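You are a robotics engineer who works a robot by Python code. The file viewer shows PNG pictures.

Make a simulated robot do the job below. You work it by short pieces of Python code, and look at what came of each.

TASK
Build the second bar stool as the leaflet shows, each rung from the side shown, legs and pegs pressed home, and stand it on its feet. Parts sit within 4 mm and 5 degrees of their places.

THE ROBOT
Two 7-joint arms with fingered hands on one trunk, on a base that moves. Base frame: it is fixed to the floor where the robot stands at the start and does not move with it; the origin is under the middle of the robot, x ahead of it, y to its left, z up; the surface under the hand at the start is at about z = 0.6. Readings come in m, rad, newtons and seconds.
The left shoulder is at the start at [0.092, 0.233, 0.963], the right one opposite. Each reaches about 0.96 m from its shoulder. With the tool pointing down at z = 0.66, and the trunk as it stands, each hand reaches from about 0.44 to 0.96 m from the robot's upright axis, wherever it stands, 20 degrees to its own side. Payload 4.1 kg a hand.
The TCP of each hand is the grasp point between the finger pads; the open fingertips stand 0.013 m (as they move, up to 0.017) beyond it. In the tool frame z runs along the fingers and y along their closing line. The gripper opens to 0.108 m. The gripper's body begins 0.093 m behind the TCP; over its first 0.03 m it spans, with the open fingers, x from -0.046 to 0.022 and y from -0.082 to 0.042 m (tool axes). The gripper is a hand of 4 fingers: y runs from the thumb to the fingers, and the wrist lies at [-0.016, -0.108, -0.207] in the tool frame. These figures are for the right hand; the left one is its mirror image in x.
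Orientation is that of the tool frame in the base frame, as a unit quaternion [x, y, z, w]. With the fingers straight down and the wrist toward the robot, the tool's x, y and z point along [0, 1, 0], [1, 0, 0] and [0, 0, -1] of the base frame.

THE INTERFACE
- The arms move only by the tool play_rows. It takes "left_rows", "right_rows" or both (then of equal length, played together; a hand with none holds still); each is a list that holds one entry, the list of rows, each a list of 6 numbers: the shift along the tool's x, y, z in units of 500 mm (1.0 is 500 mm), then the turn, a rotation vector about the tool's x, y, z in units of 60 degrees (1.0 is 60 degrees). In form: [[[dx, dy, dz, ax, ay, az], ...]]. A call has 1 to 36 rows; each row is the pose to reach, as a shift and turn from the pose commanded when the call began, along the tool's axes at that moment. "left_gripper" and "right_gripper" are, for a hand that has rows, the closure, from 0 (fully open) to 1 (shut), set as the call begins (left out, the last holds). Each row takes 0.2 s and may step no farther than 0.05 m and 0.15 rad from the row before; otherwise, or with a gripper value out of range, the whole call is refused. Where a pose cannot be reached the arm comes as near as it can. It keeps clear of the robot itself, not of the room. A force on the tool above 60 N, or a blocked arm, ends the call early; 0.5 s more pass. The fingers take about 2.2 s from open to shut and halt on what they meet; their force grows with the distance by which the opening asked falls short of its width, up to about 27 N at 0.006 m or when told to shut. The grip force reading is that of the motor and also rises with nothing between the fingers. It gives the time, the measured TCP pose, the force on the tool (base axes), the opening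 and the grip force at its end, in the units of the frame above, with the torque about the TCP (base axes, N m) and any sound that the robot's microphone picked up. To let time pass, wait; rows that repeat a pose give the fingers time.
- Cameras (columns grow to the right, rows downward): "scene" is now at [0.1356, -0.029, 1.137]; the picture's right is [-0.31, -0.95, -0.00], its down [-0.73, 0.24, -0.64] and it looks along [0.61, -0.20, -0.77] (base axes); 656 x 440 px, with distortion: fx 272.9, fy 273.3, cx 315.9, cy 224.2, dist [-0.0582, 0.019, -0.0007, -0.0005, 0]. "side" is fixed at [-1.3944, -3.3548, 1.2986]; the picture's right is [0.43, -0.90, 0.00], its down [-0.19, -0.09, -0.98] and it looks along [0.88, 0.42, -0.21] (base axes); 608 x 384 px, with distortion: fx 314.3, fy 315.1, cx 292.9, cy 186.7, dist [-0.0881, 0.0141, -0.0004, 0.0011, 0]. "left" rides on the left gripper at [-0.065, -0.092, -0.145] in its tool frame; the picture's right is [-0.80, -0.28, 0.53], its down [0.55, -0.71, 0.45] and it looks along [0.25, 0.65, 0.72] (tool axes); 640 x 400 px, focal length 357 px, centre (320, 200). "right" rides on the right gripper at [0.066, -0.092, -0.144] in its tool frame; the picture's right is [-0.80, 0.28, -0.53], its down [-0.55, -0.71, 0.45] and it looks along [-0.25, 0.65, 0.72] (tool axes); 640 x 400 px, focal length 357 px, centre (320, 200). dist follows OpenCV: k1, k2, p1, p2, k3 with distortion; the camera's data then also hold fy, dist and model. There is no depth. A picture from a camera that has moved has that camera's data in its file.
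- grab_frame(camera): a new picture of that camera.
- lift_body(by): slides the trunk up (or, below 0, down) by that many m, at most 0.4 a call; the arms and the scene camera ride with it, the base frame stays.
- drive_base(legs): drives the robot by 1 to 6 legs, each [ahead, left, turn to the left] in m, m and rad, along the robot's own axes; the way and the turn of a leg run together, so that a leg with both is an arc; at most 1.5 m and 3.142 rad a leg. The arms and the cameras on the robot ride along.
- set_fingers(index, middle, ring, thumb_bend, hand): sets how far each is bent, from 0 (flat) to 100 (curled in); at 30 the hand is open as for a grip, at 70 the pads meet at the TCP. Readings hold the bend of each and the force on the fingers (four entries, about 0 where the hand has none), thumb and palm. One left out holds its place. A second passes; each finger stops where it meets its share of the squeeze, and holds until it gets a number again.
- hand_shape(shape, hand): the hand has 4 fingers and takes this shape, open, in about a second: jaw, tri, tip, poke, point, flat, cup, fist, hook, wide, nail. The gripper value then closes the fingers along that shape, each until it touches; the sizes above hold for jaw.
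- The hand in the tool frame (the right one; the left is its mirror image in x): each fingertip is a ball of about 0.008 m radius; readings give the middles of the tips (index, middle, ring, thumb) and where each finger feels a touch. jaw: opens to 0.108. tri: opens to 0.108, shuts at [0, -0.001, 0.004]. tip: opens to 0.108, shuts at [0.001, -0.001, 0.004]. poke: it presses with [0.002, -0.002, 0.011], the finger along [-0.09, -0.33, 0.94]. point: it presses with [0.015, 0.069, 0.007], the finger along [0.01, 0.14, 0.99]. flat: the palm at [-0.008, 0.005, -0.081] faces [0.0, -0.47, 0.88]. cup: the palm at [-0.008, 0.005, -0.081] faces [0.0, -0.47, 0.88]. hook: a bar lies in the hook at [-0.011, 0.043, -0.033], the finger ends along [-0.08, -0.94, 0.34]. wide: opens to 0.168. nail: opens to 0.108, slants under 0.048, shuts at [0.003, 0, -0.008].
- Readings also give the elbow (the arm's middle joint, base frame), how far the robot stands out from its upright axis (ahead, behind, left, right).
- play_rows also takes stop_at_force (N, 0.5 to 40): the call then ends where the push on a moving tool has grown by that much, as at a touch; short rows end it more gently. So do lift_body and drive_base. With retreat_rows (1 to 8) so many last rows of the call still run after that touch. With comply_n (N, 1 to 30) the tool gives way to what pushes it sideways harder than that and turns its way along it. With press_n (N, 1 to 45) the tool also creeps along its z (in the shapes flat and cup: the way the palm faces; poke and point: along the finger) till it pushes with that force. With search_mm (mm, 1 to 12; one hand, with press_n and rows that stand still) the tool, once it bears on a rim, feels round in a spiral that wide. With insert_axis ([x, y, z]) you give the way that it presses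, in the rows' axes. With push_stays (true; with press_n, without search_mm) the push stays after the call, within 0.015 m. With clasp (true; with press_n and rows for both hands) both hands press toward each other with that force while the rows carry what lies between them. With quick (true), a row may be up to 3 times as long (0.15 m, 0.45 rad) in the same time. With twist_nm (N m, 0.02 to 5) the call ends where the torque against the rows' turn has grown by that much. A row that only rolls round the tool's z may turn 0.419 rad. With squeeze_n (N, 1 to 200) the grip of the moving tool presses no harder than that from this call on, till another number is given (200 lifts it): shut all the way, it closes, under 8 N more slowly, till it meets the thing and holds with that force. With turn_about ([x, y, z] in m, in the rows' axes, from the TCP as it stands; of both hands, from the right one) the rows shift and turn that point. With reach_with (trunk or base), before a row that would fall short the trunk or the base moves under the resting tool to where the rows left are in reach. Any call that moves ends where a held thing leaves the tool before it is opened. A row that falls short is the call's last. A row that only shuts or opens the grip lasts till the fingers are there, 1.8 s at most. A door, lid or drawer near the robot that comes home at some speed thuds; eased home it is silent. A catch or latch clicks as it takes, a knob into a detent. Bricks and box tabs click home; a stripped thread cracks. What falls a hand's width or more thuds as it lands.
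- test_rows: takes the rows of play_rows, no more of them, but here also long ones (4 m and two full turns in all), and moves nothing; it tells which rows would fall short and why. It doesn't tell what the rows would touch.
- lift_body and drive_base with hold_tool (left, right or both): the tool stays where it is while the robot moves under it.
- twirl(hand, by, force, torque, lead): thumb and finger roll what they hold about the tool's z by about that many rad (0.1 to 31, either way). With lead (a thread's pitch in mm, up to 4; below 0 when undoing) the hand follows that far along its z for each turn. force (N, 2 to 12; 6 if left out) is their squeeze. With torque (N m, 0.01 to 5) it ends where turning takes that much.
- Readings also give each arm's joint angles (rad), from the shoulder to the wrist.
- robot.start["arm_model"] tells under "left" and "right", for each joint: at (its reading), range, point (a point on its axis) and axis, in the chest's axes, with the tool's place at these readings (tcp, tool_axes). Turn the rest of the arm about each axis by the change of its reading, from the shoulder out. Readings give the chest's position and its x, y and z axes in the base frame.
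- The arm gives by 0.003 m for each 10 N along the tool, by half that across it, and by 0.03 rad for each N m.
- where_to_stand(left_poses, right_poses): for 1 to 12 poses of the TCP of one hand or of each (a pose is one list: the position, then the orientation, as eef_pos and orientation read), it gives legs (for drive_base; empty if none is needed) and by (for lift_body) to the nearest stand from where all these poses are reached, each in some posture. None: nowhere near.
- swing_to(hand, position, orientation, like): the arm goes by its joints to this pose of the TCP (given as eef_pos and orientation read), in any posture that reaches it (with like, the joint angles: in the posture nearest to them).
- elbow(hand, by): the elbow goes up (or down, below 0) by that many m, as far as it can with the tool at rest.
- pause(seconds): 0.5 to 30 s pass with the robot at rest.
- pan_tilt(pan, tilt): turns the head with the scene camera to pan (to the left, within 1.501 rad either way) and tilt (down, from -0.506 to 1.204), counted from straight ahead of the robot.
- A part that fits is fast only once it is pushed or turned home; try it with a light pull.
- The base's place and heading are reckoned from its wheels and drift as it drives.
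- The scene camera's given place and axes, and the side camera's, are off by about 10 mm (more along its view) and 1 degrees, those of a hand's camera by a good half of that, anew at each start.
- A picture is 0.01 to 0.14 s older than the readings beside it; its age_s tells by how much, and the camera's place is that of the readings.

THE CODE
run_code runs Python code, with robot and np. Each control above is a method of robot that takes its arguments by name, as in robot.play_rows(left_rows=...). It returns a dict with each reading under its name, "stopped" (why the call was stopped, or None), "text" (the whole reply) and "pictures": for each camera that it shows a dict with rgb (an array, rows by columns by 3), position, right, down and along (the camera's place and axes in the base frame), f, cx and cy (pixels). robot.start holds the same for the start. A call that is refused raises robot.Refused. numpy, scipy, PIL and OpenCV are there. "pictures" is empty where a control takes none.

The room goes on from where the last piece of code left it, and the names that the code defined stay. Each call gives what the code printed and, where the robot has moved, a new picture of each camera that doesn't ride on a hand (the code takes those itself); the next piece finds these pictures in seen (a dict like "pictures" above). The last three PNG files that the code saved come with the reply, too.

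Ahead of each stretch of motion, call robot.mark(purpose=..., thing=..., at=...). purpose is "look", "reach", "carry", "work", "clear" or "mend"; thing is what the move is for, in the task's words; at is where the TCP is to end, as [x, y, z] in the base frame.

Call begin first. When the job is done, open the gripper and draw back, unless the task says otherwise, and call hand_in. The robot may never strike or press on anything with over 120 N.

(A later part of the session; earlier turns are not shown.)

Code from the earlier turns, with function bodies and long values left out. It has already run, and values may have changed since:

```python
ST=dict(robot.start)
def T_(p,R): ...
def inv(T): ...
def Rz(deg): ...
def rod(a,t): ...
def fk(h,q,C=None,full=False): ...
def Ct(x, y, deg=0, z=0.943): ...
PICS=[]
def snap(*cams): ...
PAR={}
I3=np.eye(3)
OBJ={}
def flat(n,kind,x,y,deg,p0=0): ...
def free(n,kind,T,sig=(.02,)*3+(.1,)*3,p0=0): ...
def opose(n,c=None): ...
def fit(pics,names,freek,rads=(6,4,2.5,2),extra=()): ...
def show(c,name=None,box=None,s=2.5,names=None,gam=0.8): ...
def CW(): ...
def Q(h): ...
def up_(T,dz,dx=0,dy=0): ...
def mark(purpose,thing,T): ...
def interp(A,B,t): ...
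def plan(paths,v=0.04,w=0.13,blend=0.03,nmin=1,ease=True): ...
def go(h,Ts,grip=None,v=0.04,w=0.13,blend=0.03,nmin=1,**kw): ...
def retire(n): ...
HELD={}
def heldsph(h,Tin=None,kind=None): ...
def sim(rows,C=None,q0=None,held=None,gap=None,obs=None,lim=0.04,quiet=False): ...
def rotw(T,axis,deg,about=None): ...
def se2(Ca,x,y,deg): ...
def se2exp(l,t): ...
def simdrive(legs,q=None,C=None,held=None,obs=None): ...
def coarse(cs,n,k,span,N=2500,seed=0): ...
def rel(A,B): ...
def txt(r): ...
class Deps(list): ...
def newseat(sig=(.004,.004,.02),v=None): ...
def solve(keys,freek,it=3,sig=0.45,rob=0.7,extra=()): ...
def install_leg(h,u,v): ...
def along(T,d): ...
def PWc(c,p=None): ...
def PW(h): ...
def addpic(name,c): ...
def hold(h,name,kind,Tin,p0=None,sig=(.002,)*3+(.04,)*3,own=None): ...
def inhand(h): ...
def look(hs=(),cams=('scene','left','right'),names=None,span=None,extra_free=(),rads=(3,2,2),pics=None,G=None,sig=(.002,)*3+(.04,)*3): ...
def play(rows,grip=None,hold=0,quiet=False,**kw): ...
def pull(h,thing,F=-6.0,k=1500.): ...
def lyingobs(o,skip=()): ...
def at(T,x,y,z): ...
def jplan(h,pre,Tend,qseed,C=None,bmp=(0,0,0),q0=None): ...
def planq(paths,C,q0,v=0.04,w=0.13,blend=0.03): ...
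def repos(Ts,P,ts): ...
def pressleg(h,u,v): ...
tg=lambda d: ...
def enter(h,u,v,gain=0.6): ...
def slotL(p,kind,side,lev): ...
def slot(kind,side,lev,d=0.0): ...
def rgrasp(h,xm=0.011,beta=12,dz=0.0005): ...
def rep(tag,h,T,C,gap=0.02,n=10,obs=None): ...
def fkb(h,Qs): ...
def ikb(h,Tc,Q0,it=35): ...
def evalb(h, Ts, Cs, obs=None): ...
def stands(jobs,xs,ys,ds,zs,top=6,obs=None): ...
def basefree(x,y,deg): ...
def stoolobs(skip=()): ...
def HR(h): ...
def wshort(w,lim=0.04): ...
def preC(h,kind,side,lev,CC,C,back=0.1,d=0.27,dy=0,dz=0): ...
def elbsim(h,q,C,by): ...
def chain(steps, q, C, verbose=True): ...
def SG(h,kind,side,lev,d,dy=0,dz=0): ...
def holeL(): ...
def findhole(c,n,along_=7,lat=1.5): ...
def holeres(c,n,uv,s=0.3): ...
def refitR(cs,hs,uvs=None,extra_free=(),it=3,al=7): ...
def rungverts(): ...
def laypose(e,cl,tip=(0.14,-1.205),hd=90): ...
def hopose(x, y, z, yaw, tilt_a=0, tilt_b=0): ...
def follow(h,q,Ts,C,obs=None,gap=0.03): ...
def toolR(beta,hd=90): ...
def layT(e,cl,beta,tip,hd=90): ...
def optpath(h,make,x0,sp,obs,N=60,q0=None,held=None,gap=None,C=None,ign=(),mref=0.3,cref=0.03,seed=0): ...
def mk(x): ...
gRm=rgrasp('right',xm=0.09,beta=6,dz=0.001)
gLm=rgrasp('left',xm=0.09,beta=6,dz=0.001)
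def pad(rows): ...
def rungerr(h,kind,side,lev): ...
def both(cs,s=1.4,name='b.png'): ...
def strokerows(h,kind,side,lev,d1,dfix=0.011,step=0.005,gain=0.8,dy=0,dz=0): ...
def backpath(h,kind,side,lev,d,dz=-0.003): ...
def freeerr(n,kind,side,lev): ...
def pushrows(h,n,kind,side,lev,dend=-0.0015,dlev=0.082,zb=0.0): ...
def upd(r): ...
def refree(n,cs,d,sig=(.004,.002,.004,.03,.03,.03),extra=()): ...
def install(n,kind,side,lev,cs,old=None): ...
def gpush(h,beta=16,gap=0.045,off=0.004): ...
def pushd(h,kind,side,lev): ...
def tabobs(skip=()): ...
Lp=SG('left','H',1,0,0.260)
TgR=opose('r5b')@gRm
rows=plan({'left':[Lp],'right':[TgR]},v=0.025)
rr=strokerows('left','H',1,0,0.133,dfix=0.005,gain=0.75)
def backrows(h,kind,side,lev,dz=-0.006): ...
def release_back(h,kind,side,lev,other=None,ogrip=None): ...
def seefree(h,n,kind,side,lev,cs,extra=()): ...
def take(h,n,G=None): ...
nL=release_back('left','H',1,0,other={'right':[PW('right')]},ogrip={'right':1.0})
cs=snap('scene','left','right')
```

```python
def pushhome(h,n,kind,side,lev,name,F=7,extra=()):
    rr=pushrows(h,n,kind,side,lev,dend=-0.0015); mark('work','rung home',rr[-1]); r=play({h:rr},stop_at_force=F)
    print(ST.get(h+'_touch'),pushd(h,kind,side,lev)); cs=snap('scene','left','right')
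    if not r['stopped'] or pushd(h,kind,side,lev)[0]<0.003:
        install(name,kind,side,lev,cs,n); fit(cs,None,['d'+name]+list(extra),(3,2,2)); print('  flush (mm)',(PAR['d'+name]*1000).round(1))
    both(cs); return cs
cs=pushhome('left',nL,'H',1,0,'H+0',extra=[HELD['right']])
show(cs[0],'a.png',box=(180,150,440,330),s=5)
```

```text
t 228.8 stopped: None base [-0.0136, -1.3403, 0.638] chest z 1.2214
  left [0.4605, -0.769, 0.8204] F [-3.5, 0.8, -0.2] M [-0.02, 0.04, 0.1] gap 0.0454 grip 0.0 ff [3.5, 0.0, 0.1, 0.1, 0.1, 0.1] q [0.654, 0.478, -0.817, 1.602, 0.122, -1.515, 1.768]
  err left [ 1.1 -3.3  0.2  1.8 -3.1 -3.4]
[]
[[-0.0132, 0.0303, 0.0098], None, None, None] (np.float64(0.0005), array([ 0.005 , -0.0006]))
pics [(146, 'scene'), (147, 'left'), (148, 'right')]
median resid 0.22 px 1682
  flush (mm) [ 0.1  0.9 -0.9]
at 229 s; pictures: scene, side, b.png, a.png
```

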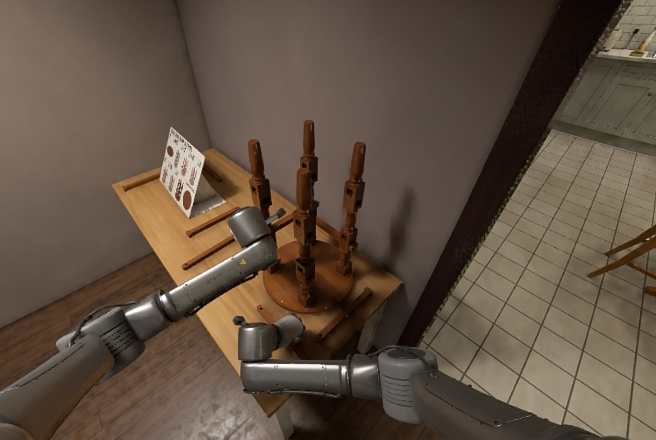

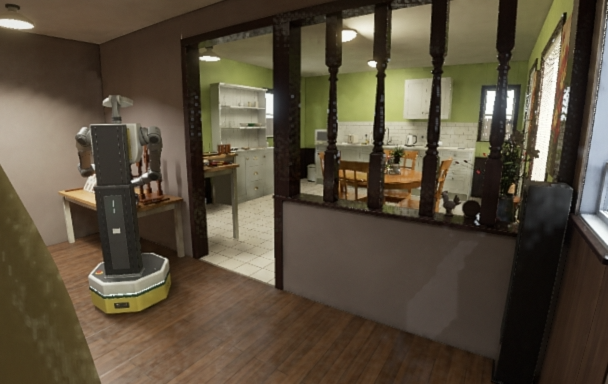

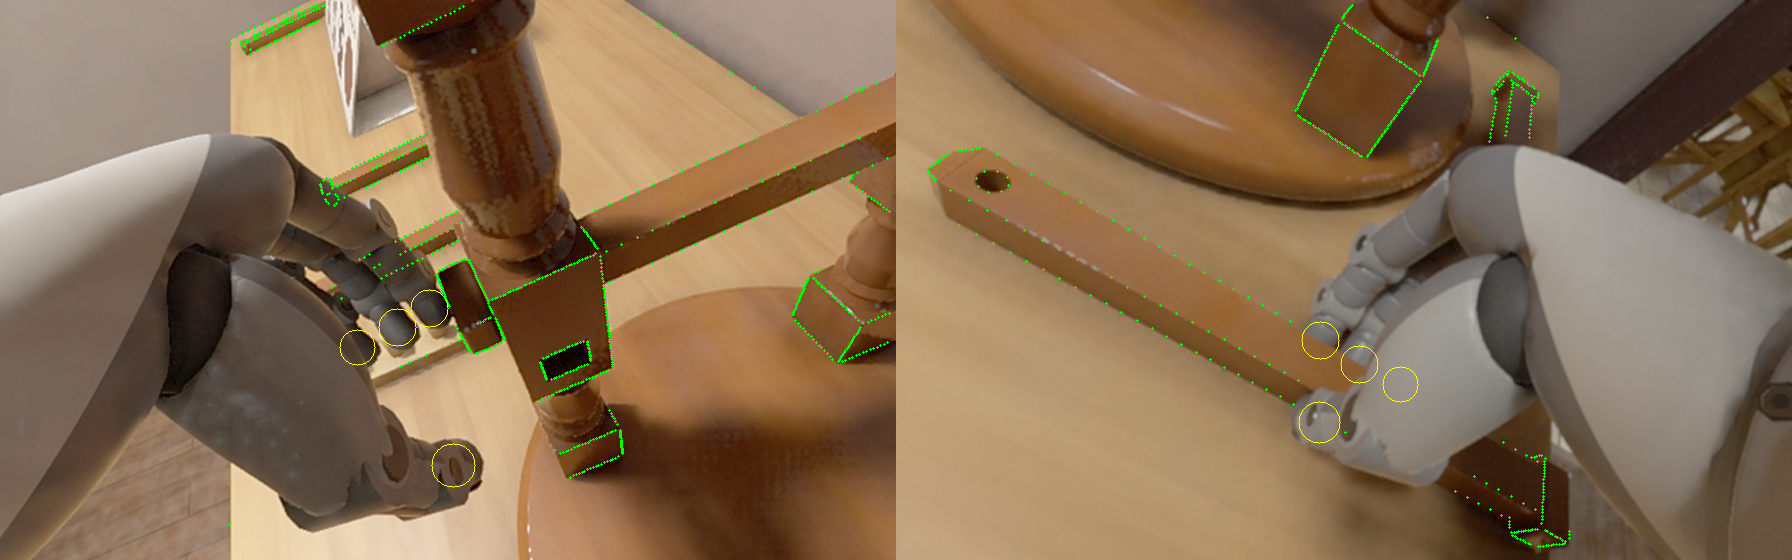

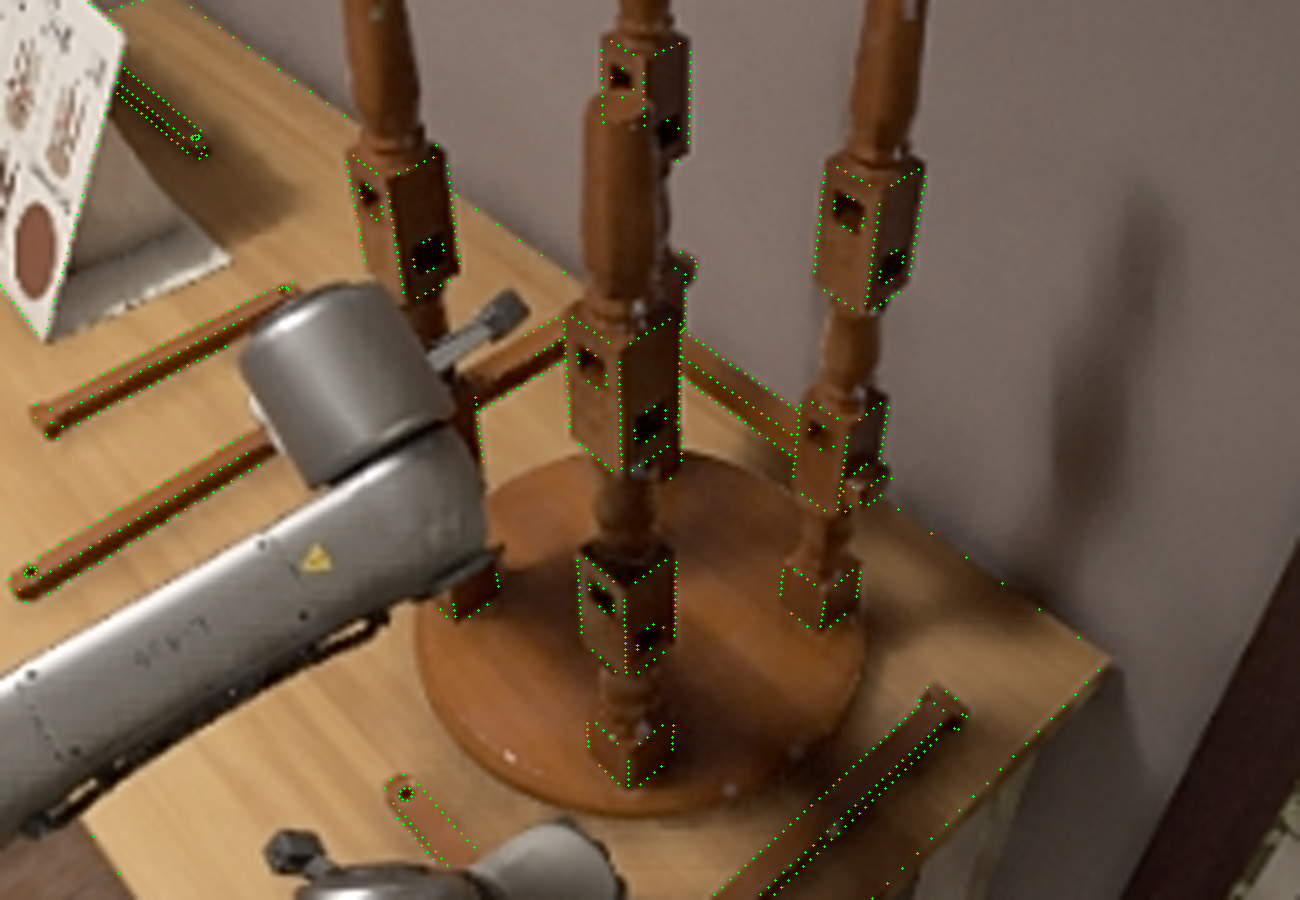

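```python
C=CW(); q0={'right':Q('right'),'left':Q('left')}; R0=PW('right'); L0=PW('left')
gRn=T_([0,0.002,0],I3)@gRm; gLn=T_([0,0.004,0],I3)@gLm
print(rel(inv(gRm),inhand('right')),rel(inv(gRn),inhand('right')))
Lret=up_(L0,0.03,-0.16,0.02)
for eb in (0,-0.04):
    Rpre=slot('L',-1,0,0.265)@gRm
    steps=[('elb','right',eb),('carry',{'right':[up_(R0,0.04),at(R0,0.16,-1.46,0.72),Rpre],'left':[Lret]},{'right':heldsph('right')},0.03,tabobs()),
       ('stroke',{'right':[slot('L',-1,0,0.133)@gRm]},{},0.02,tabobs()),
       ('back',{'right':[slot('L',-1,0,0.14)@gpush('right')]},{},0.045,tabobs()),
       ('push',{'right':[slot('L',-1,0,0.0)@gpush('right')]},{},0.045,tabobs())]
    chain(steps,q0,C)
for dz in (0.08,):
    steps=[('ret',{'left':[Lret]},{},0.03,tabobs()),('C',up_(C,dz)),('carry',{'right':[at(R0,0.16,-1.46,0.75),Rpre]},{'right':heldsph('right')},0.03,tabobs()),
       ('stroke',{'right':[slot('L',-1,0,0.133)@gRm]},{},0.02,tabobs()),
       ('back',{'right':[slot('L',-1,0,0.14)@gpush('right')]},{},0.045,tabobs()),
       ('push',{'right':[slot('L',-1,0,0.0)@gpush('right')]},{},0.045,tabobs())]
    chain(steps,q0,C)
```

```text
[-1.25  1.41 -0.24 -1.13 -0.39 -0.67] [-1.25  3.41 -0.24 -1.13 -0.39 -0.67]
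elb right [ 0.66 -0.03 -1.49  1.15  0.12 -1.61  2.35] [ 0.17 -1.64  0.92]
carry 10 r m0.03 e0.000 [0.34, 0.29, -0.95, 1.98, -0.23, -1.98, 1.74] l m0.45 e0.000 [0.39, 0.78, -0.66, 2.01, 0.19, -1.55, 1.71] 
      {'l:L-1+1': (0.022, 0), 'l:L-1-1': (0.021, 14), 'l:H+0': (0.009, 0), 'r:seat': (0.034, 4), 'r:body': (0.032, 20), 'r:held-L-1-1': (0.013, 17)}
stroke 5 r m0.04 e0.000 [0.59, 0.08, -0.93, 1.56, -0.14, -1.87, 1.79] 
      {'r:L-1-1': (0.014, 0)}
back 5 r m0.12 e0.000 [0.24, 0.32, -1.0, 2.05, -0.34, -1.84, 1.86] 
      {'r:L-1-1': (0.034, 0)}
push 6 r m0.17 e0.000 [0.5, 0.09, -0.97, 1.64, -0.24, -1.76, 1.9] 
      {'r:L-1-1': (0.011, 0), 'r:body': (0.039, 20)}
elb right [ 0.35 -0.23 -0.96  1.   -0.5  -1.48  1.96] [ 0.06 -1.68  0.88]
carry 10 r m0.12 e0.000 [0.21, 0.1, -0.76, 1.92, -0.46, -1.88, 1.47] l m0.45 e0.000 [0.39, 0.78, -0.66, 2.01, 0.19, -1.55, 1.71] 
      {'l:L-1+1': (0.022, 0), 'l:L-1-1': (0.021, 14), 'l:H+0': (0.009, 0), 'r:seat': (0.034, 4), 'r:body': (-0.049, 20), 'r:held-L-1-1': (0.013, 17)}
stroke 5 r m0.13 e0.000 [0.47, -0.07, -0.73, 1.5, -0.39, -1.8, 1.57] 
      {'r:body': (0.004, 20), 'r:L-1-1': (0.014, 0)}
back 5 r m0.21 e0.000 [0.09, 0.13, -0.81, 2.01, -0.52, -1.73, 1.59] 
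      {'r:L-1-1': (0.034, 0), 'r:body': (0.003, 20)}
push 6 r m0.28 e0.000 [0.37, -0.07, -0.78, 1.59, -0.46, -1.68, 1.68] 
      {'r:body': (-0.007, 20), 'r:L-1-1': (0.011, 0)}
ret 6 l m0.45 e0.000 [0.39, 0.78, -0.66, 2.01, 0.19, -1.55, 1.71] 
      {'l:L-1+1': (0.031, 0), 'l:L-1-1': (0.026, 14), 'l:H+0': (0.017, 0)}
carry 9 r m0.12 e0.000 [0.58, 0.5, -1.37, 1.88, 0.09, -1.81, 2.26] 
      {'r:body': (0.032, 20), 'r:held-L-1-1': (0.013, 17)}
stroke 5 r m0.21 e0.000 [0.77, 0.24, -1.33, 1.46, 0.21, -1.69, 2.2] 
      {'r:L-1-1': (0.014, 0)}
back 5 r m0.28 e0.000 [0.51, 0.52, -1.42, 1.93, -0.08, -1.72, 2.39] 
      {'r:L-1-1': (0.034, 0)}
push 6 r m0.29 e0.000 [0.7, 0.26, -1.37, 1.53, 0.06, -1.62, 2.34] 
      {'r:L-1-1': (0.011, 0)}
at 229 s; pictures: none, as the robot has not moved
```

```python
def summ(out): return round(min(min(m.values()) for m,e,w in out),2),round(max(max(e.values()) for m,e,w in out),3)
def wmin(out,ign=('held-L','held-H','table','r:r','l:r','l:H+','r:L+0')):
    d={}
    for m,e,w in out:
        for k,v in w.items():
            if not any(k.startswith(s) or s in k and s.startswith('held') for s in ign) and not(v[1]==0 and 'held' not in k) and 'table' not in k: d[k]=min(d.get(k,(9,)),v)
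    return d
res=[]; ob=tabobs(); Rpre=slot('L',-1,0,0.265)@gRm
for st in [(-0.26,-1.80,45),(-0.34,-1.62,30),(-0.40,-1.45,15),(-0.40,-1.45,30),(-0.42,-1.3,0),(-0.42,-1.3,15),(-0.40,-1.3,30),(-0.38,-1.15,0),(-0.38,-1.15,15),(-0.34,-1.05,15)]:
    Cs=Ct(*st,C[2,3]); Rc=C@T_([-0.03,-0.03,0],I3)@inv(Cs)@Rpre
    steps=[('carry',{'right':[up_(R0,0.05),Rc],'left':[Lret]},{'right':heldsph('right')},0.03,ob),('C',Cs),('pre',{'right':[Rpre]},{},0.02,ob),
       ('stroke',{'right':[slot('L',-1,0,0.133)@gRm]},{},0.02,ob),('back',{'right':[slot('L',-1,0,0.14)@gpush('right')]},{},0.045,ob),('push',{'right':[slot('L',-1,0,0.0)@gpush('right')]},{},0.045,ob)]
    q,_,out=chain(steps,q0,C,False); print(st,Rc[:3,3].round(2),[round(m['right'],2) for m,e,w in out],q['right'].round(2),wmin(out))
```

```text
(-0.26, -1.8, 45) [ 0.36 -1.43  0.79] [np.float64(0.19), np.float64(0.23), np.float64(0.26), np.float64(0.33), np.float64(0.34)] [ 0.87  0.29 -1.21  1.41  0.22 -1.54  2.15] {'l:L-1-1': (0.021, 14), 'r:seat': (0.034, 4), 'r:body': (0.032, 20), 'r:L-1-1': (0.033, 6)}
(-0.34, -1.62, 30) [ 0.38 -1.46  0.79] [np.float64(0.25), np.float64(0.47), np.float64(0.47), np.float64(0.49), np.float64(0.55)] [ 0.81  0.45 -1.27  1.66  0.21 -1.43  2.03] {'l:L-1-1': (0.02, 14), 'r:seat': (0.034, 4), 'r:body': (0.031, 20), 'r:L-1-1': (0.035, 6)}
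(-0.4, -1.45, 15) [ 0.42 -1.45  0.79] [np.float64(0.27), np.float64(0.61), np.float64(0.7), np.float64(0.6), np.float64(0.62)] [ 0.83  0.57 -1.31  1.71  0.26 -1.2   1.85] {'l:L-1-1': (0.02, 14), 'r:seat': (0.035, 4), 'r:body': (0.032, 20), 'r:L-1-1': (0.029, 6)}
(-0.4, -1.45, 30) [ 0.48 -1.61  0.79] [np.float64(0.24), np.float64(0.45), np.float64(0.51), np.float64(0.45), np.float64(0.46)] [ 0.66  0.87 -1.22  1.92  0.21 -1.25  2.  ] {'l:L-1-1': (0.019, 14), 'r:seat': (0.034, 4), 'r:body': (0.032, 20), 'r:held-seat': (0.039, 9), 'r:post': (0.032, 7)}
(-0.42, -1.3, 0) [ 0.43 -1.4   0.79] [np.float64(0.28), np.float64(0.76), np.float64(0.84), np.float64(0.76), np.float64(0.77)] [ 0.89  0.59 -1.35  1.66  0.35 -0.98  1.65] {'l:L-1-1': (0.02, 14), 'r:seat': (0.034, 4), 'r:body': (0.032, 20), 'r:L-1-1': (0.019, 6)}
(-0.42, -1.3, 15) [ 0.51 -1.57  0.79] [np.float64(0.27), np.float64(0.59), np.float64(0.64), np.float64(0.6), np.float64(0.6)] [ 0.72  0.91 -1.28  1.87  0.27 -1.01  1.82] {'l:L-1-1': (0.019, 14), 'r:seat': (0.034, 4), 'r:body': (0.032, 20), 'r:held-seat': (0.038, 9), 'r:L-1-1': (0.037, 6), 'r:held-post': (0.022, 2), 'r:post': (0.0, 7), 'r:held-wall': (0.016, 0), 'r:wall': (0.015, 7)}
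(-0.4, -1.3, 30) [ 0.52 -1.75  0.79] [np.float64(0.22), np.float64(0.46), np.float64(0.45), np.float64(0.44), np.float64(0.43)] [ 0.48  1.23 -1.23  2.07  0.11 -1.01  2.09] {'l:L-1-1': (0.019, 14), 'r:seat': (0.034, 4), 'r:body': (0.032, 20), 'r:held-seat': (0.036, 12), 'r:wall': (0.005, 7), 'r:held-wall': (0.027, 0)}
(-0.38, -1.15, 0) [ 0.51 -1.53  0.79] [np.float64(0.27), np.float64(0.68), np.float64(0.69), np.float64(0.67), np.float64(0.64)] [ 0.78  0.95 -1.36  1.88  0.32 -0.81  1.64] {'l:L-1-1': (0.019, 14), 'r:seat': (0.035, 4), 'r:body': (0.032, 20), 'r:held-seat': (0.037, 8), 'r:L-1-1': (0.033, 6), 'r:held-wall': (-0.006, 0), 'r:held-post': (-0.021, 0), 'r:post': (-0.001, 7), 'r:wall': (0.014, 7)}
(-0.38, -1.15, 15) [ 0.55 -1.71  0.79] [np.float64(0.25), np.float64(0.6), np.float64(0.52), np.float64(0.52), np.float64(0.5)] [ 0.56  1.27 -1.31  2.01  0.14 -0.75  1.92] {'l:L-1-1': (0.019, 14), 'r:seat': (0.034, 4), 'r:body': (0.032, 20), 'r:held-seat': (0.035, 11), 'r:held-wall': (-0.026, 0), 'r:wall': (-0.027, 7), 'r:post': (0.034, 6)}
(-0.34, -1.05, 15) [ 0.57 -1.82  0.79] [np.float64(0.24), np.float64(0.69), np.float64(0.48), np.float64(0.5), np.float64(0.51)] [ 0.48  1.51 -1.41  2.   -0.15 -0.5   2.2 ] {'l:L-1-1': (0.018, 14), 'r:seat': (0.034, 4), 'r:body': (0.032, 20), 'r:held-seat': (0.035, 12), 'r:held-wall': (-0.042, 0), 'r:wall': (-0.043, 7)}
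at 229 s; pictures: none, as the robot has not moved
```

```python
Cs=Ct(-0.40,-1.45,15,C[2,3]); Rc=C@T_([-0.04,-0.05,0],I3)@inv(Cs)@Rpre
STD=np.array([[0,1,0],[1,0,0],[0,0,-1.]])
Lpark=C@T_([0.46,0.27,-0.36],rod([0,1,0],np.radians(-15))@STD); print(Lpark[:3,3],Rc[:3,3])
rows=plan({'right':[up_(R0,0.05),at(interp(R0,Rc,0.3),0.2,-1.47,0.73),Rc],'left':[up_(L0,0.01,-0.12,0.0),Lpark]},v=0.035)
q,w,e,m=sim(rows,obs=ob); print('elbow chest',(inv(C)@np.r_[fk('left',q['left'],C,True)[1][3],1]).round(2))
def legsto(pts,C=None):
    C=CW() if C is None else C; legs=[]; dm=9
    for p in pts:
        l=se2(C,*p); legs.append(l)
        for t in np.linspace(0,1,20): P_=(C@se2exp(l,t))[:2,3]; dm=min(dm,np.hypot(P_[0]-0.04,P_[1]+1.37),np.hypot(P_[0]-0.04,P_[1]+0.06))
        C=C@se2exp(l,1)
    print('  min dist to table legs %.3f'%dm); return legs
for pts in ([(-0.40,-1.45,15)],[(-0.34,-1.66,25),(-0.40,-1.45,15)]): simdrive(legsto(pts),q,C,obs=ob)
```

```text
[-0.0308 -1.2226  0.8593] [ 0.4227 -1.4672  0.7872]
  sim right 15 rows err 0.0000 margin 0.13 [ 0.75  0.97 -1.34  1.97  0.29 -1.18  1.76] elb [ 0.42 -1.88  1.07]
  sim left 15 rows err 0.0001 margin 0.07 [ 0.13  1.12 -0.93  2.44 -0.21 -1.23  1.4 ] elb [-0.48 -1.25  1.03]
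    {'l:L-1+1': (0.023, 0, 0), 'l:L-1-1': (0.02, 14, 0), 'l:H+0': (0.009, 0, 0), 'r:held-table': (0.013, 4, 0), 'r:seat': (0.035, 4, 0), 'r:body': (0.031, 20, 0), 'r:held-L-1-1': (0.036, 17, 9)}
elbow chest [ 0.12  0.57 -0.19  1.  ]
  min dist to table legs 0.413
  drive [[-0.063  0.375 -0.533]] {}
  min dist to table legs 0.419
  drive [[-0.102  0.169 -0.358]
 [ 0.015  0.218 -0.175]] {}
at 229 s; pictures: none, as the robot has not moved
```

```python
Lpark=C@T_([0.56,0.20,-0.33],rod([0,1,0],np.radians(-20))@STD)
pR=[up_(R0,0.05),at(interp(R0,Rc,0.5),0.27,-1.44,0.70),Rc]
steps=[('carry',{'right':pR,'left':[up_(L0,0.01,-0.10,0.0),Lpark]},{'right':heldsph('right')},0.03,ob),('C',Cs),('pre',{'right':[Rpre]},{},0.02,ob),
       ('stroke',{'right':[slot('L',-1,0,0.133)@gRm]},{},0.02,ob),('back',{'right':[slot('L',-1,0,0.14)@gpush('right')]},{},0.045,ob),('push',{'right':[slot('L',-1,0,0.0)@gpush('right')]},{},0.045,ob)]
qA,_,out=chain(steps,q0,C)
for eb in (0,-0.05,-0.1):
    ql=elbsim('left',qA['left'],Cs,eb); print(eb,ql.round(2),(inv(Cs)@np.r_[fk('left',ql,Cs,True)[1][3],1]).round(2))
Tend=slot('L',-1,0,0.0)@gpush('right'); Tg1=opose('r1')@gRm; Hpre=slot('H',-1,0,0.265)@gRm
for st in [(-0.40,-0.50,15,1.30),(-0.36,-0.55,10,1.30),(-0.34,-0.60,5,1.30),(-0.34,-0.5,0,1.30),(-0.36,-0.55,10,1.22),(-0.36,-0.62,15,1.30),(-0.3,-0.62,15,1.34)]:
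  for eb in (0,-0.08):
    Cb=Ct(*st); Rq=Cs@T_([-0.08,-0.05,0.10],I3)@inv(Cb)@up_(Tg1,0.06)
    steps=[('ret',{'right':[up_(Tend,0.02,0,-0.08),Rq]},{},0.045,ob),('C',Cb),('elb','right',eb),('pick',{'right':[up_(Tg1,0.06),Tg1]},{},0.045,ob),
       ('carry',{'right':[up_(Tg1,0.06),at(Tg1,0.05,-1.0,0.80),Hpre]},{'right':heldsph('right',inv(gRm),'rung')},0.02,ob),
       ('stroke',{'right':[slot('H',-1,0,0.133)@gRm]},{},0.02,ob),('back',{'right':[slot('H',-1,0,0.14)@gpush('right')]},{},0.045,ob),('push',{'right':[slot('H',-1,0,0.0)@gpush('right')]},{},0.045,ob)]
    q,_,out=chain(steps,qA,Cs,False); print(st,eb,Rq[:3,3].round(2),[round(float(m['right']),2) for m,e,w in out],summ(out)[1],q['right'].round(2),wmin(out[1:]))
```

```text
carry 12 r m0.27 e0.000 [0.77, 0.98, -1.36, 1.97, 0.29, -1.17, 1.78] l m0.24 e0.000 [0.44, 0.9, -1.02, 2.27, -0.14, -1.35, 1.37] 
      {'l:L-1+1': (0.029, 0), 'l:L-1-1': (0.023, 14), 'l:H+0': (0.016, 0), 'r:seat': (0.034, 4), 'r:body': (0.032, 20), 'r:held-seat': (0.034, 11), 'r:held-L-1-1': (0.007, 17)}
pre 4 r m0.57 e0.000 [0.85, 0.83, -1.36, 1.84, 0.35, -1.2, 1.76] 
      {}
stroke 5 r m0.70 e0.000 [0.96, 0.53, -1.38, 1.61, 0.39, -1.29, 1.78] 
      {'r:L-1-1': (0.014, 0)}
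back 5 r m0.60 e0.000 [0.73, 0.9, -1.31, 1.91, 0.23, -1.05, 1.86] 
      {'r:L-1-1': (0.034, 0)}
push 5 r m0.62 e0.000 [0.86, 0.58, -1.34, 1.71, 0.27, -1.19, 1.88] 
      {'r:L-1-1': (0.011, 0)}
0 [ 0.44  0.9  -1.02  2.27 -0.14 -1.35  1.37] [ 0.23  0.51 -0.22  1.  ]
-0.05 [ 0.31  0.77 -0.83  2.27 -0.15 -1.35  1.16] [ 0.2   0.48 -0.27  1.  ]
-0.1 [ 0.2   0.58 -0.66  2.26 -0.17 -1.35  0.91] [ 0.17  0.43 -0.32  1.  ]
(-0.4, -0.5, 15, 1.3) 0 [ 0.17 -1.69  0.7 ] [0.05, 0.07, 0.22, 0.67, 0.24, 0.31] 0.0 [ 0.08  1.34 -0.78  1.17  0.66 -0.81  2.31] {'r:leaf': (-0.029, 14), 'r:held-r1': (-0.009, 0), 'r:L-1+1': (0.014, 14)}
(-0.4, -0.5, 15, 1.3) -0.08 [ 0.17 -1.69  0.7 ] [0.05, 0.07, 0.22, 0.67, 0.24, 0.31] 0.0 [ 0.08  1.34 -0.78  1.17  0.66 -0.81  2.31] {'r:leaf': (-0.029, 14), 'r:held-r1': (-0.009, 0), 'r:L-1+1': (0.014, 14)}
(-0.36, -0.55, 10, 1.3) 0 [ 0.13 -1.59  0.7 ] [0.06, 0.08, 0.13, 0.47, 0.08, 0.15] 0.022 [ 0.16  1.39 -0.92  1.44  0.54 -0.94  2.52] {'r:leaf': (-0.029, 14), 'r:held-r1': (-0.009, 0), 'r:L-1+1': (0.014, 14)}
(-0.36, -0.55, 10, 1.3) -0.08 [ 0.13 -1.59  0.7 ] [0.06, 0.07, 0.13, 0.5, 0.13, 0.19] 0.022 [ 0.12  1.36 -0.85  1.44  0.53 -0.96  2.48] {'r:leaf': (-0.029, 14), 'r:held-r1': (-0.009, 0), 'r:L-1+1': (0.014, 14)}
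(-0.34, -0.6, 5, 1.3) 0 [ 0.11 -1.49  0.7 ] [0.05, 0.07, 0.05, 0.38, 0.05, 0.1] 0.028 [ 0.35  1.37 -1.12  1.6   0.49 -1.08  2.63] {'r:leaf': (-0.029, 14), 'r:held-r1': (-0.009, 0), 'r:L-1+1': (0.014, 14)}
(-0.34, -0.6, 5, 1.3) -0.08 [ 0.11 -1.49  0.7 ] [0.05, 0.07, 0.05, 0.38, 0.05, 0.1] 0.028 [ 0.35  1.37 -1.12  1.6   0.49 -1.08  2.63] {'r:leaf': (-0.029, 14), 'r:held-r1': (-0.009, 0), 'r:L-1+1': (0.014, 14)}
(-0.34, -0.5, 0, 1.3) 0 [ 0.13 -1.54  0.7 ] [0.03, 0.04, 0.1, 0.59, 0.2, 0.25] 0.004 [ 0.57  1.31 -1.34  1.29  0.62 -0.83  2.46] {'r:leaf': (-0.029, 14), 'r:held-r1': (-0.009, 0), 'r:L-1+1': (0.014, 14)}
(-0.34, -0.5, 0, 1.3) -0.08 [ 0.13 -1.54  0.7 ] [0.03, 0.04, 0.1, 0.59, 0.2, 0.25] 0.004 [ 0.57  1.31 -1.34  1.29  0.62 -0.83  2.46] {'r:leaf': (-0.029, 14), 'r:held-r1': (-0.009, 0), 'r:L-1+1': (0.014, 14)}
(-0.36, -0.55, 10, 1.22) 0 [ 0.13 -1.59  0.78] [0.04, 0.04, 0.04, 0.43, 0.04, 0.14] 0.046 [ 0.02  1.5  -0.66  1.61  0.63 -1.06  2.41] {'r:leaf': (-0.029, 14), 'r:held-r1': (-0.009, 0), 'r:L-1+1': (0.014, 14)}
(-0.36, -0.55, 10, 1.22) -0.08 [ 0.13 -1.59  0.78] [0.04, 0.04, 0.04, 0.43, 0.04, 0.14] 0.046 [ 0.02  1.5  -0.66  1.61  0.63 -1.06  2.41] {'r:leaf': (-0.029, 14), 'r:held-r1': (-0.009, 0), 'r:L-1+1': (0.014, 14)}
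(-0.36, -0.62, 15, 1.3) 0 [ 0.13 -1.57  0.7 ] [0.04, 0.07, 0.04, 0.26, 0.07, 0.11] 0.033 [-0.1   1.36 -0.65  1.63  0.46 -1.11  2.59] {'r:leaf': (-0.029, 14), 'r:held-r1': (-0.009, 0), 'r:L-1+1': (0.014, 14)}
(-0.36, -0.62, 15, 1.3) -0.08 [ 0.13 -1.57  0.7 ] [0.04, 0.07, 0.04, 0.26, 0.07, 0.11] 0.033 [-0.1   1.36 -0.65  1.63  0.46 -1.11  2.59] {'r:leaf': (-0.029, 14), 'r:held-r1': (-0.009, 0), 'r:L-1+1': (0.014, 14)}
(-0.3, -0.62, 15, 1.34) 0 [ 0.07 -1.57  0.66] [0.04, 0.06, 0.03, 0.15, 0.08, 0.11] 0.027 [-0.28  1.29 -0.57  1.66  0.31 -1.09  2.66] {'r:leaf': (-0.029, 14), 'r:held-r1': (-0.009, 0), 'r:L-1+1': (0.014, 14)}
(-0.3, -0.62, 15, 1.34) -0.08 [ 0.07 -1.57  0.66] [0.04, 0.06, 0.03, 0.15, 0.08, 0.11] 0.027 [-0.28  1.29 -0.57  1.66  0.31 -1.09  2.66] {'r:leaf': (-0.029, 14), 'r:held-r1': (-0.009, 0), 'r:L-1+1': (0.014, 14)}
at 229 s; pictures: none, as the robot has not moved
```

```python
def flatpose(x,y,deg,dz=0): # TCP-centre (x_rung=0.1) at x,y
    R=Rz(deg); return T_(np.array([x,y,0.6003+0.0095+dz])-R@np.array([0.1,0,0]),R)
def turnpath(T0,T1,deg,lift=0.035,n=6):
    out=[]
    for t in np.linspace(0,1,n+1):
        T=rotw(T0,[0,0,1],deg*t); T[:3,3]=T0[:3,3]+(T1[:3,3]-T0[:3,3])*t+[0,0,lift]; out.append(T@interp(np.eye(4),inv(rotw(at(T0,*T1[:3,3]),[0,0,1],deg))@T1,t))
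    return out+[T1]
ob=tabobs(); Tg7=opose('r7')@gRm
for x,y,hd in ((0.07,-1.28,235),(0.08,-1.27,220),(0.06,-1.25,245),(0.09,-1.25,215)):
    Hn=flatpose(x,y,hd); T1=Hn@gRm; Lg=Hn@gLm
    steps=[('turn',{'right':turnpath(R0,T1,hd-90.4,0.045),'left':[up_(L0,0.0,-0.1),at(rotw(L0,[0,0,1],-60),0.0,-1.05,0.82)]},{'right':heldsph('right')},0.02,ob),
      ('next',{'right':[up_(T1,0.05),up_(Tg7,0.06),Tg7],'left':[at(Lg,x-0.03,y+0.1,0.76),up_(Lg,0.06),Lg]},{},0.045,ob)]
    print(x,y,hd); chain(steps,q0,C)
```

```text
0.07 -1.28 235
turn 23 r m0.12 e0.000 [1.27, -0.02, -2.44, 0.93, 0.46, 0.42, 1.09] l m0.46 e0.000 [0.51, 1.26, -0.9, 1.84, 1.16, -0.58, 0.52] 
      {'l:L-1+1': (0.023, 0), 'l:L-1-1': (0.02, 14), 'l:H+0': (0.009, 0), 'r:seat': (0.037, 4), 'r:body': (0.032, 20), 'r:held-r7': (0.017, 0), 'r:held-seat': (0.005, 0), 'r:held-L-1-1': (0.026, 0), 'r:L-1-1': (0.02, 33)}
next 15 r m0.15 e0.000 [0.94, 0.63, -1.84, 1.25, 0.38, -0.09, 1.14] l m0.68 e0.000 [0.6, 0.78, -1.23, 1.62, 1.41, -0.67, -0.7] 
      {'r:L-1-1': (-0.018, 7), 'r:seat': (0.006, 5), 'r:r7': (0.007, 2)}
0.08 -1.27 220
turn 21 r m0.28 e0.000 [1.23, 0.06, -2.29, 1.05, 0.5, 0.17, 1.11] l m0.47 e0.000 [0.51, 1.26, -0.9, 1.84, 1.16, -0.58, 0.52] 
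      {'l:L-1+1': (0.024, 0), 'l:L-1-1': (0.02, 14), 'l:H+0': (0.01, 0), 'r:seat': (0.037, 4), 'r:body': (0.032, 20), 'r:held-r7': (0.017, 0), 'r:held-seat': (0.005, 0), 'r:held-L-1-1': (0.022, 0), 'r:L-1-1': (0.029, 33)}
next 17 r m0.29 e0.000 [0.95, 0.63, -1.85, 1.24, 0.35, -0.08, 1.17] l m0.68 e0.000 [0.65, 0.7, -1.17, 1.46, 1.6, -0.89, -1.08] 
      {'r:L-1-1': (-0.021, 7), 'r:seat': (0.006, 5), 'r:r7': (0.007, 1)}
0.06 -1.25 245
turn 24 r m0.03 e0.000 [1.06, -0.23, -2.54, 0.23, 0.18, 0.91, 1.29] l m0.47 e0.000 [0.51, 1.26, -0.89, 1.84, 1.16, -0.58, 0.52] 
      {'l:L-1+1': (0.022, 0), 'l:L-1-1': (0.02, 14), 'l:H+0': (0.008, 0), 'r:seat': (0.037, 4), 'r:body': (0.032, 20), 'r:held-r7': (0.018, 0), 'r:held-seat': (0.006, 0), 'r:held-L-1-1': (0.027, 0), 'r:L-1-1': (-0.006, 31)}
next 14 r m0.27 e0.000 [0.96, 0.62, -1.89, 1.15, -0.06, 0.01, 1.61] l m0.68 e0.000 [0.57, 0.83, -1.21, 1.62, 1.34, -0.58, -0.54] 
      {'r:L-1-1': (-0.024, 7), 'r:seat': (0.006, 5), 'r:r7': (0.007, 2)}
0.09 -1.25 215
turn 20 r m0.27 e0.000 [1.23, 0.03, -2.3, 1.0, 0.59, 0.15, 1.11] l m0.47 e0.000 [0.51, 1.26, -0.9, 1.84, 1.16, -0.58, 0.52] 
      {'l:L-1+1': (0.024, 0), 'l:L-1-1': (0.02, 14), 'l:H+0': (0.01, 0), 'r:seat': (0.037, 4), 'r:body': (0.032, 20), 'r:held-r7': (0.017, 0), 'r:held-seat': (0.005, 0), 'r:held-L-1-1': (0.016, 0), 'r:L-1-1': (0.019, 33)}
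next 18 r m0.29 e0.000 [0.94, 0.63, -1.85, 1.25, 0.37, -0.09, 1.15] l m0.69 e0.000 [0.69, 0.65, -1.14, 1.34, 1.67, -0.99, -1.24] 
      {'r:L-1-1': (-0.028, 7), 'r:seat': (0.006, 5), 'r:r7': (0.007, 1)}
at 229 s; pictures: none, as the robot has not moved
```

```python
x,y,hd=0.075,-1.275,220
Hn=flatpose(x,y,hd); T1=at(Hn@gRm,*(Hn@gRm)[:2,3],R0[2,3]+0.0008); Lg=Hn@gLm
pR=turnpath(R0,T1,hd-90.4,0.045)
rows=plan({'right':pR,'left':[up_(L0,0.0,-0.1),at(rotw(L0,[0,0,1],-75),-0.01,-1.07,0.80)]},v=0.03,w=0.125); q,w,e,m=sim(rows,obs=ob)
mark('mend','rung',T1); r=play(rows)
cs=look(('right',),span=[.002,.002,.002,.02,.02,.04]); Tr=PW('right')@inhand('right'); print(Tr.round(3),'low',(rungverts()@Tr[:3,:3].T+Tr[:3,3])[:,2].round(4).min())
both(cs)
```

```text
sim right 22 rows err 0.0000 margin 0.30 [ 1.22  0.07 -2.27  1.08  0.47  0.14  1.11] elb [ 0.26 -1.55  1.06]
  sim left 22 rows err 0.0001 margin 0.47 [ 0.62  1.28 -1.03  1.78  1.57 -0.54  0.  ] elb [-0.41 -1.17  1.14]
    {'l:L-1+1': (0.02, 0, 0), 'l:L-1-1': (0.019, 14, 0), 'l:H+0': (0.006, 0, 0), 'r:held-table': (-0.003, 4, 21), 'r:seat': (0.034, 4, 0), 'r:r7': (0.039, 5, 0), 'r:body': (0.031, 20, 0), 'r:held-r7': (0.017, 0, 8), 'r:held-seat': (0.005, 0, 11), 'r:held-L-1-1': (0.026, 0, 13), 'r:L-1-1': (0.036, 33, 19), 'r:table': (0.03, 5, 21)}
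t 233.7 stopped: None base [-0.0136, -1.3403, 0.638] chest z 1.2215
  right [0.2975, -0.9149, 0.6149] F [-0.1, -0.3, -0.8] M [-0.04, 0.02, 0.0] gap 0.0122 grip 26.9 ff [13.6, 8.3, 4.2, 0.1, 26.1, 0.1] q [1.222, 0.073, -2.262, 1.096, 0.497, 0.124, 1.082]
  left [0.2464, -0.7009, 0.8003] F [0.1, 0.5, 0.4] M [0.02, -0.01, 0.0] gap 0.0445 grip 0.0 ff [0.0, 0.0, 0.0, 0.0, 0.0, 0.1] q [0.613, 1.279, -1.014, 1.784, 1.576, -0.539, -0.007]
  err right [-1.8 -0.4  1.3 -2.1  0.1  1.3]
  err left [-3.4  0.6 -0.3  3.8  7.4  0.7]
[]
pics [(149, 'scene'), (150, 'left'), (151, 'right')]
median resid 0.21 px 1393
  inhand right change [ 0.1 -1.1 -0.2 33.8  0.  14.4] sd [0.2 0.1 0.1 7.  1.7 1.3]
  pic d [array([ 0.3, -0.2,  0.5,  0.2,  0.9,  0.1]), array([-0.7, -0.6,  0.1,  0.7, -0.7,  0.4]), array([ 0.9,  0.7, -1.4, -0.7,  0.2,  2.3])]
[[-0.782  0.623 -0.006  0.157]
 [-0.623 -0.782  0.014 -1.213]
 [ 0.004  0.015  1.     0.61 ]
 [ 0.     0.     0.     1.   ]] low 0.6008
at 234 s; pictures: scene, side, b.png
```

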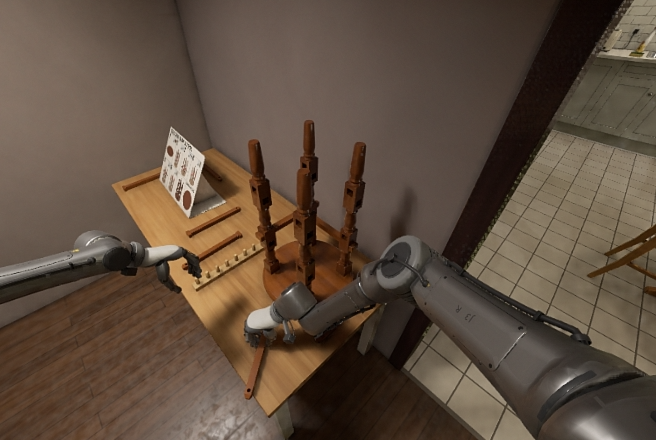

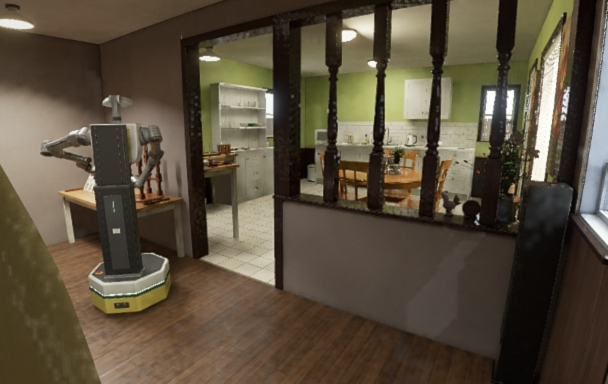

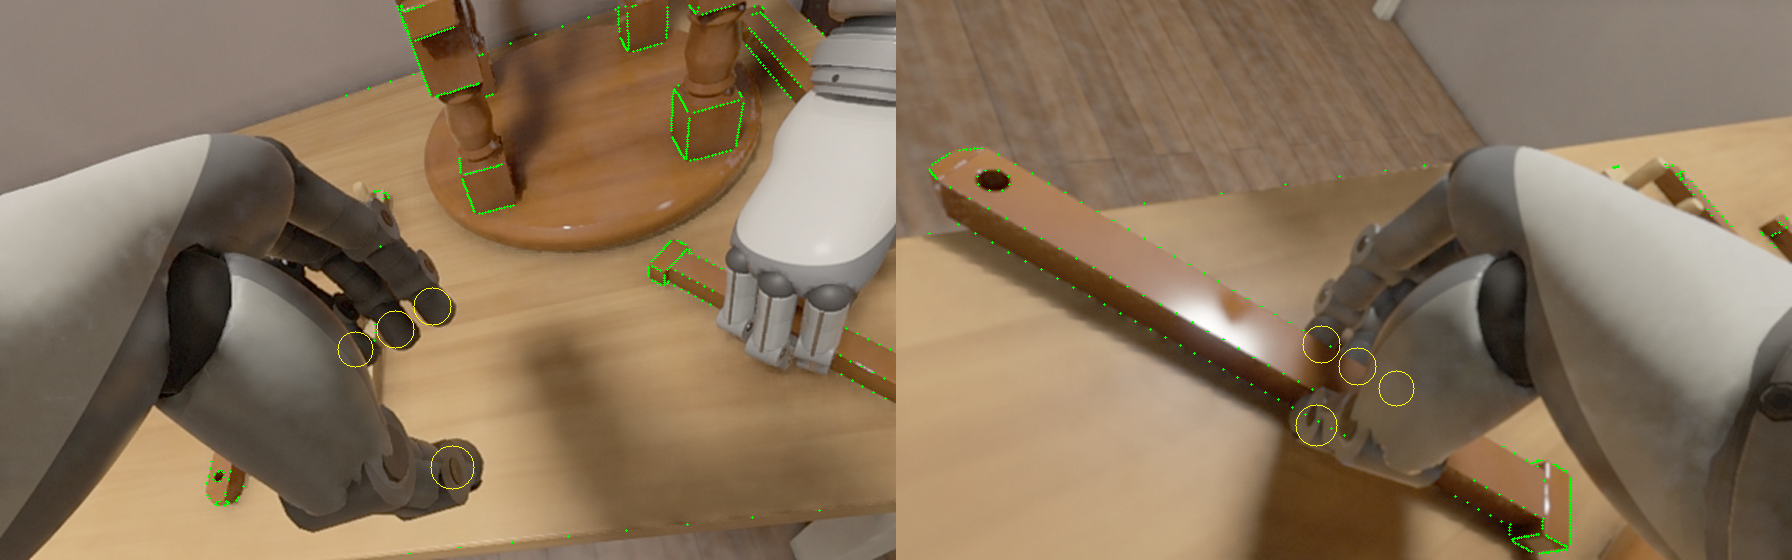

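```python
def setdown(h,n):
    Tr=PW(h)@inhand(h); OBJ[HELD[h]]['p1']=len(PICS); HELD.pop(h); flat(n,'rung',Tr[0,3],Tr[1,3],np.degrees(np.arctan2(Tr[1,0],Tr[0,0])),p0=len(PICS))
setdown('right','r5c'); R0=PW('right'); L0=PW('left'); Lg=opose('r5c')@gLm; Lp=up_(Lg,0.06)
Rpk=at(rotw(R0,[0,0,1],-65),0.30,-1.53,0.70)
rr=[R0]*3+plan({'right':[up_(R0,0.045),at(rotw(R0,[0,0,1],-25),0.14,-1.43,0.68),Rpk]},v=0.035)['right']
rl=[L0]*6+plan({'left':[Lp]},v=0.03,nmin=len(rr)-5)['left']
rows=pad({'right':rr,'left':rl}); q,w,e,m=sim(rows,obs=tabobs(),gap={'right':.045})
if w.get('l-r',(1,))[0]>0.02 and w.get('r:L-1-1',(1,))[0]>0.015:
    mark('reach','rung',Lg); r=play(rows,{'right':0.58})
    cs=snap('scene','left'); coarse(cs,'r5c','r5c',[.003,.003,.03],900); fit(cs,None,['r5c'],(3,2,2)); print(PAR['r5c']); Lg=opose('r5c')@gLm
    r=go('left',Lg,v=0.025); cs=snap('scene','left'); fit(cs,None,['r5c'],(3,2,2)); print('left off',rel(opose('r5c')@gLm,PW('left'))); both(cs)
```

```text
sim right 17 rows err 0.0001 margin 0.30 [ 0.62  1.02 -1.58  2.   -0.08 -0.75  1.59] elb [ 0.4  -1.92  1.06]
  sim left 17 rows err 0.0001 margin 0.73 [ 0.73  0.81 -1.21  1.66  1.62 -0.89 -0.95] elb [-0.27 -1.18  1.03]
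    {'r:table': (0.03, 5, 0), 'r:L-1-1': (0.035, 33, 0), 'r:r5c': (0.006, 3, 0)}
t 239.4 stopped: None base [-0.0136, -1.3403, 0.638] chest z 1.2213
  right [0.4777, -1.202, 0.6999] F [-0.2, 0.0, 1.0] M [-0.01, -0.03, 0.01] gap 0.0454 grip 0.0 ff [0.0, 0.0, 0.0, 0.1, 0.1, 0.1] q [0.677, 1.023, -1.641, 2.004, -0.096, -0.761, 1.634]
  left [0.2957, -0.9166, 0.6754] F [-0.2, 0.5, 0.5] M [-0.02, -0.02, -0.04] gap 0.0445 grip 0.1 ff [0.0, 0.0, 0.0, 0.0, 0.0, 0.0] q [0.714, 0.82, -1.203, 1.676, 1.611, -0.892, -0.946]
  err right [-0.6 -0.9  0.1  0.5  1.9 -5.3]
  err left [ 3.2  0.9  0.3 -0.2 -8.  -5.4]
[]
pics [(152, 'scene'), (153, 'left')]
median resid 0.20 px 1123
[ 0.157  -1.2134 -2.467 ]
t 240.7 stopped: None base [-0.0136, -1.3403, 0.638] chest z 1.2213
  left [0.2983, -0.9164, 0.6149] F [-0.3, -0.2, 0.7] M [0.01, 0.03, 0.0] gap 0.0445 grip 0.1 ff [0.0, 0.0, 0.0, 0.0, 0.1, 0.1] q [0.681, 0.716, -1.225, 1.482, 1.637, -0.862, -1.096]
  err left [ 1.1  0.1  0.8 -4.  -3.   6.6]
[]
pics [(154, 'scene'), (155, 'left')]
median resid 0.23 px 1184
left off [-0.69 -0.85  0.76  0.13  0.09  0.14]
at 241 s; pictures: scene, side, b.png
```

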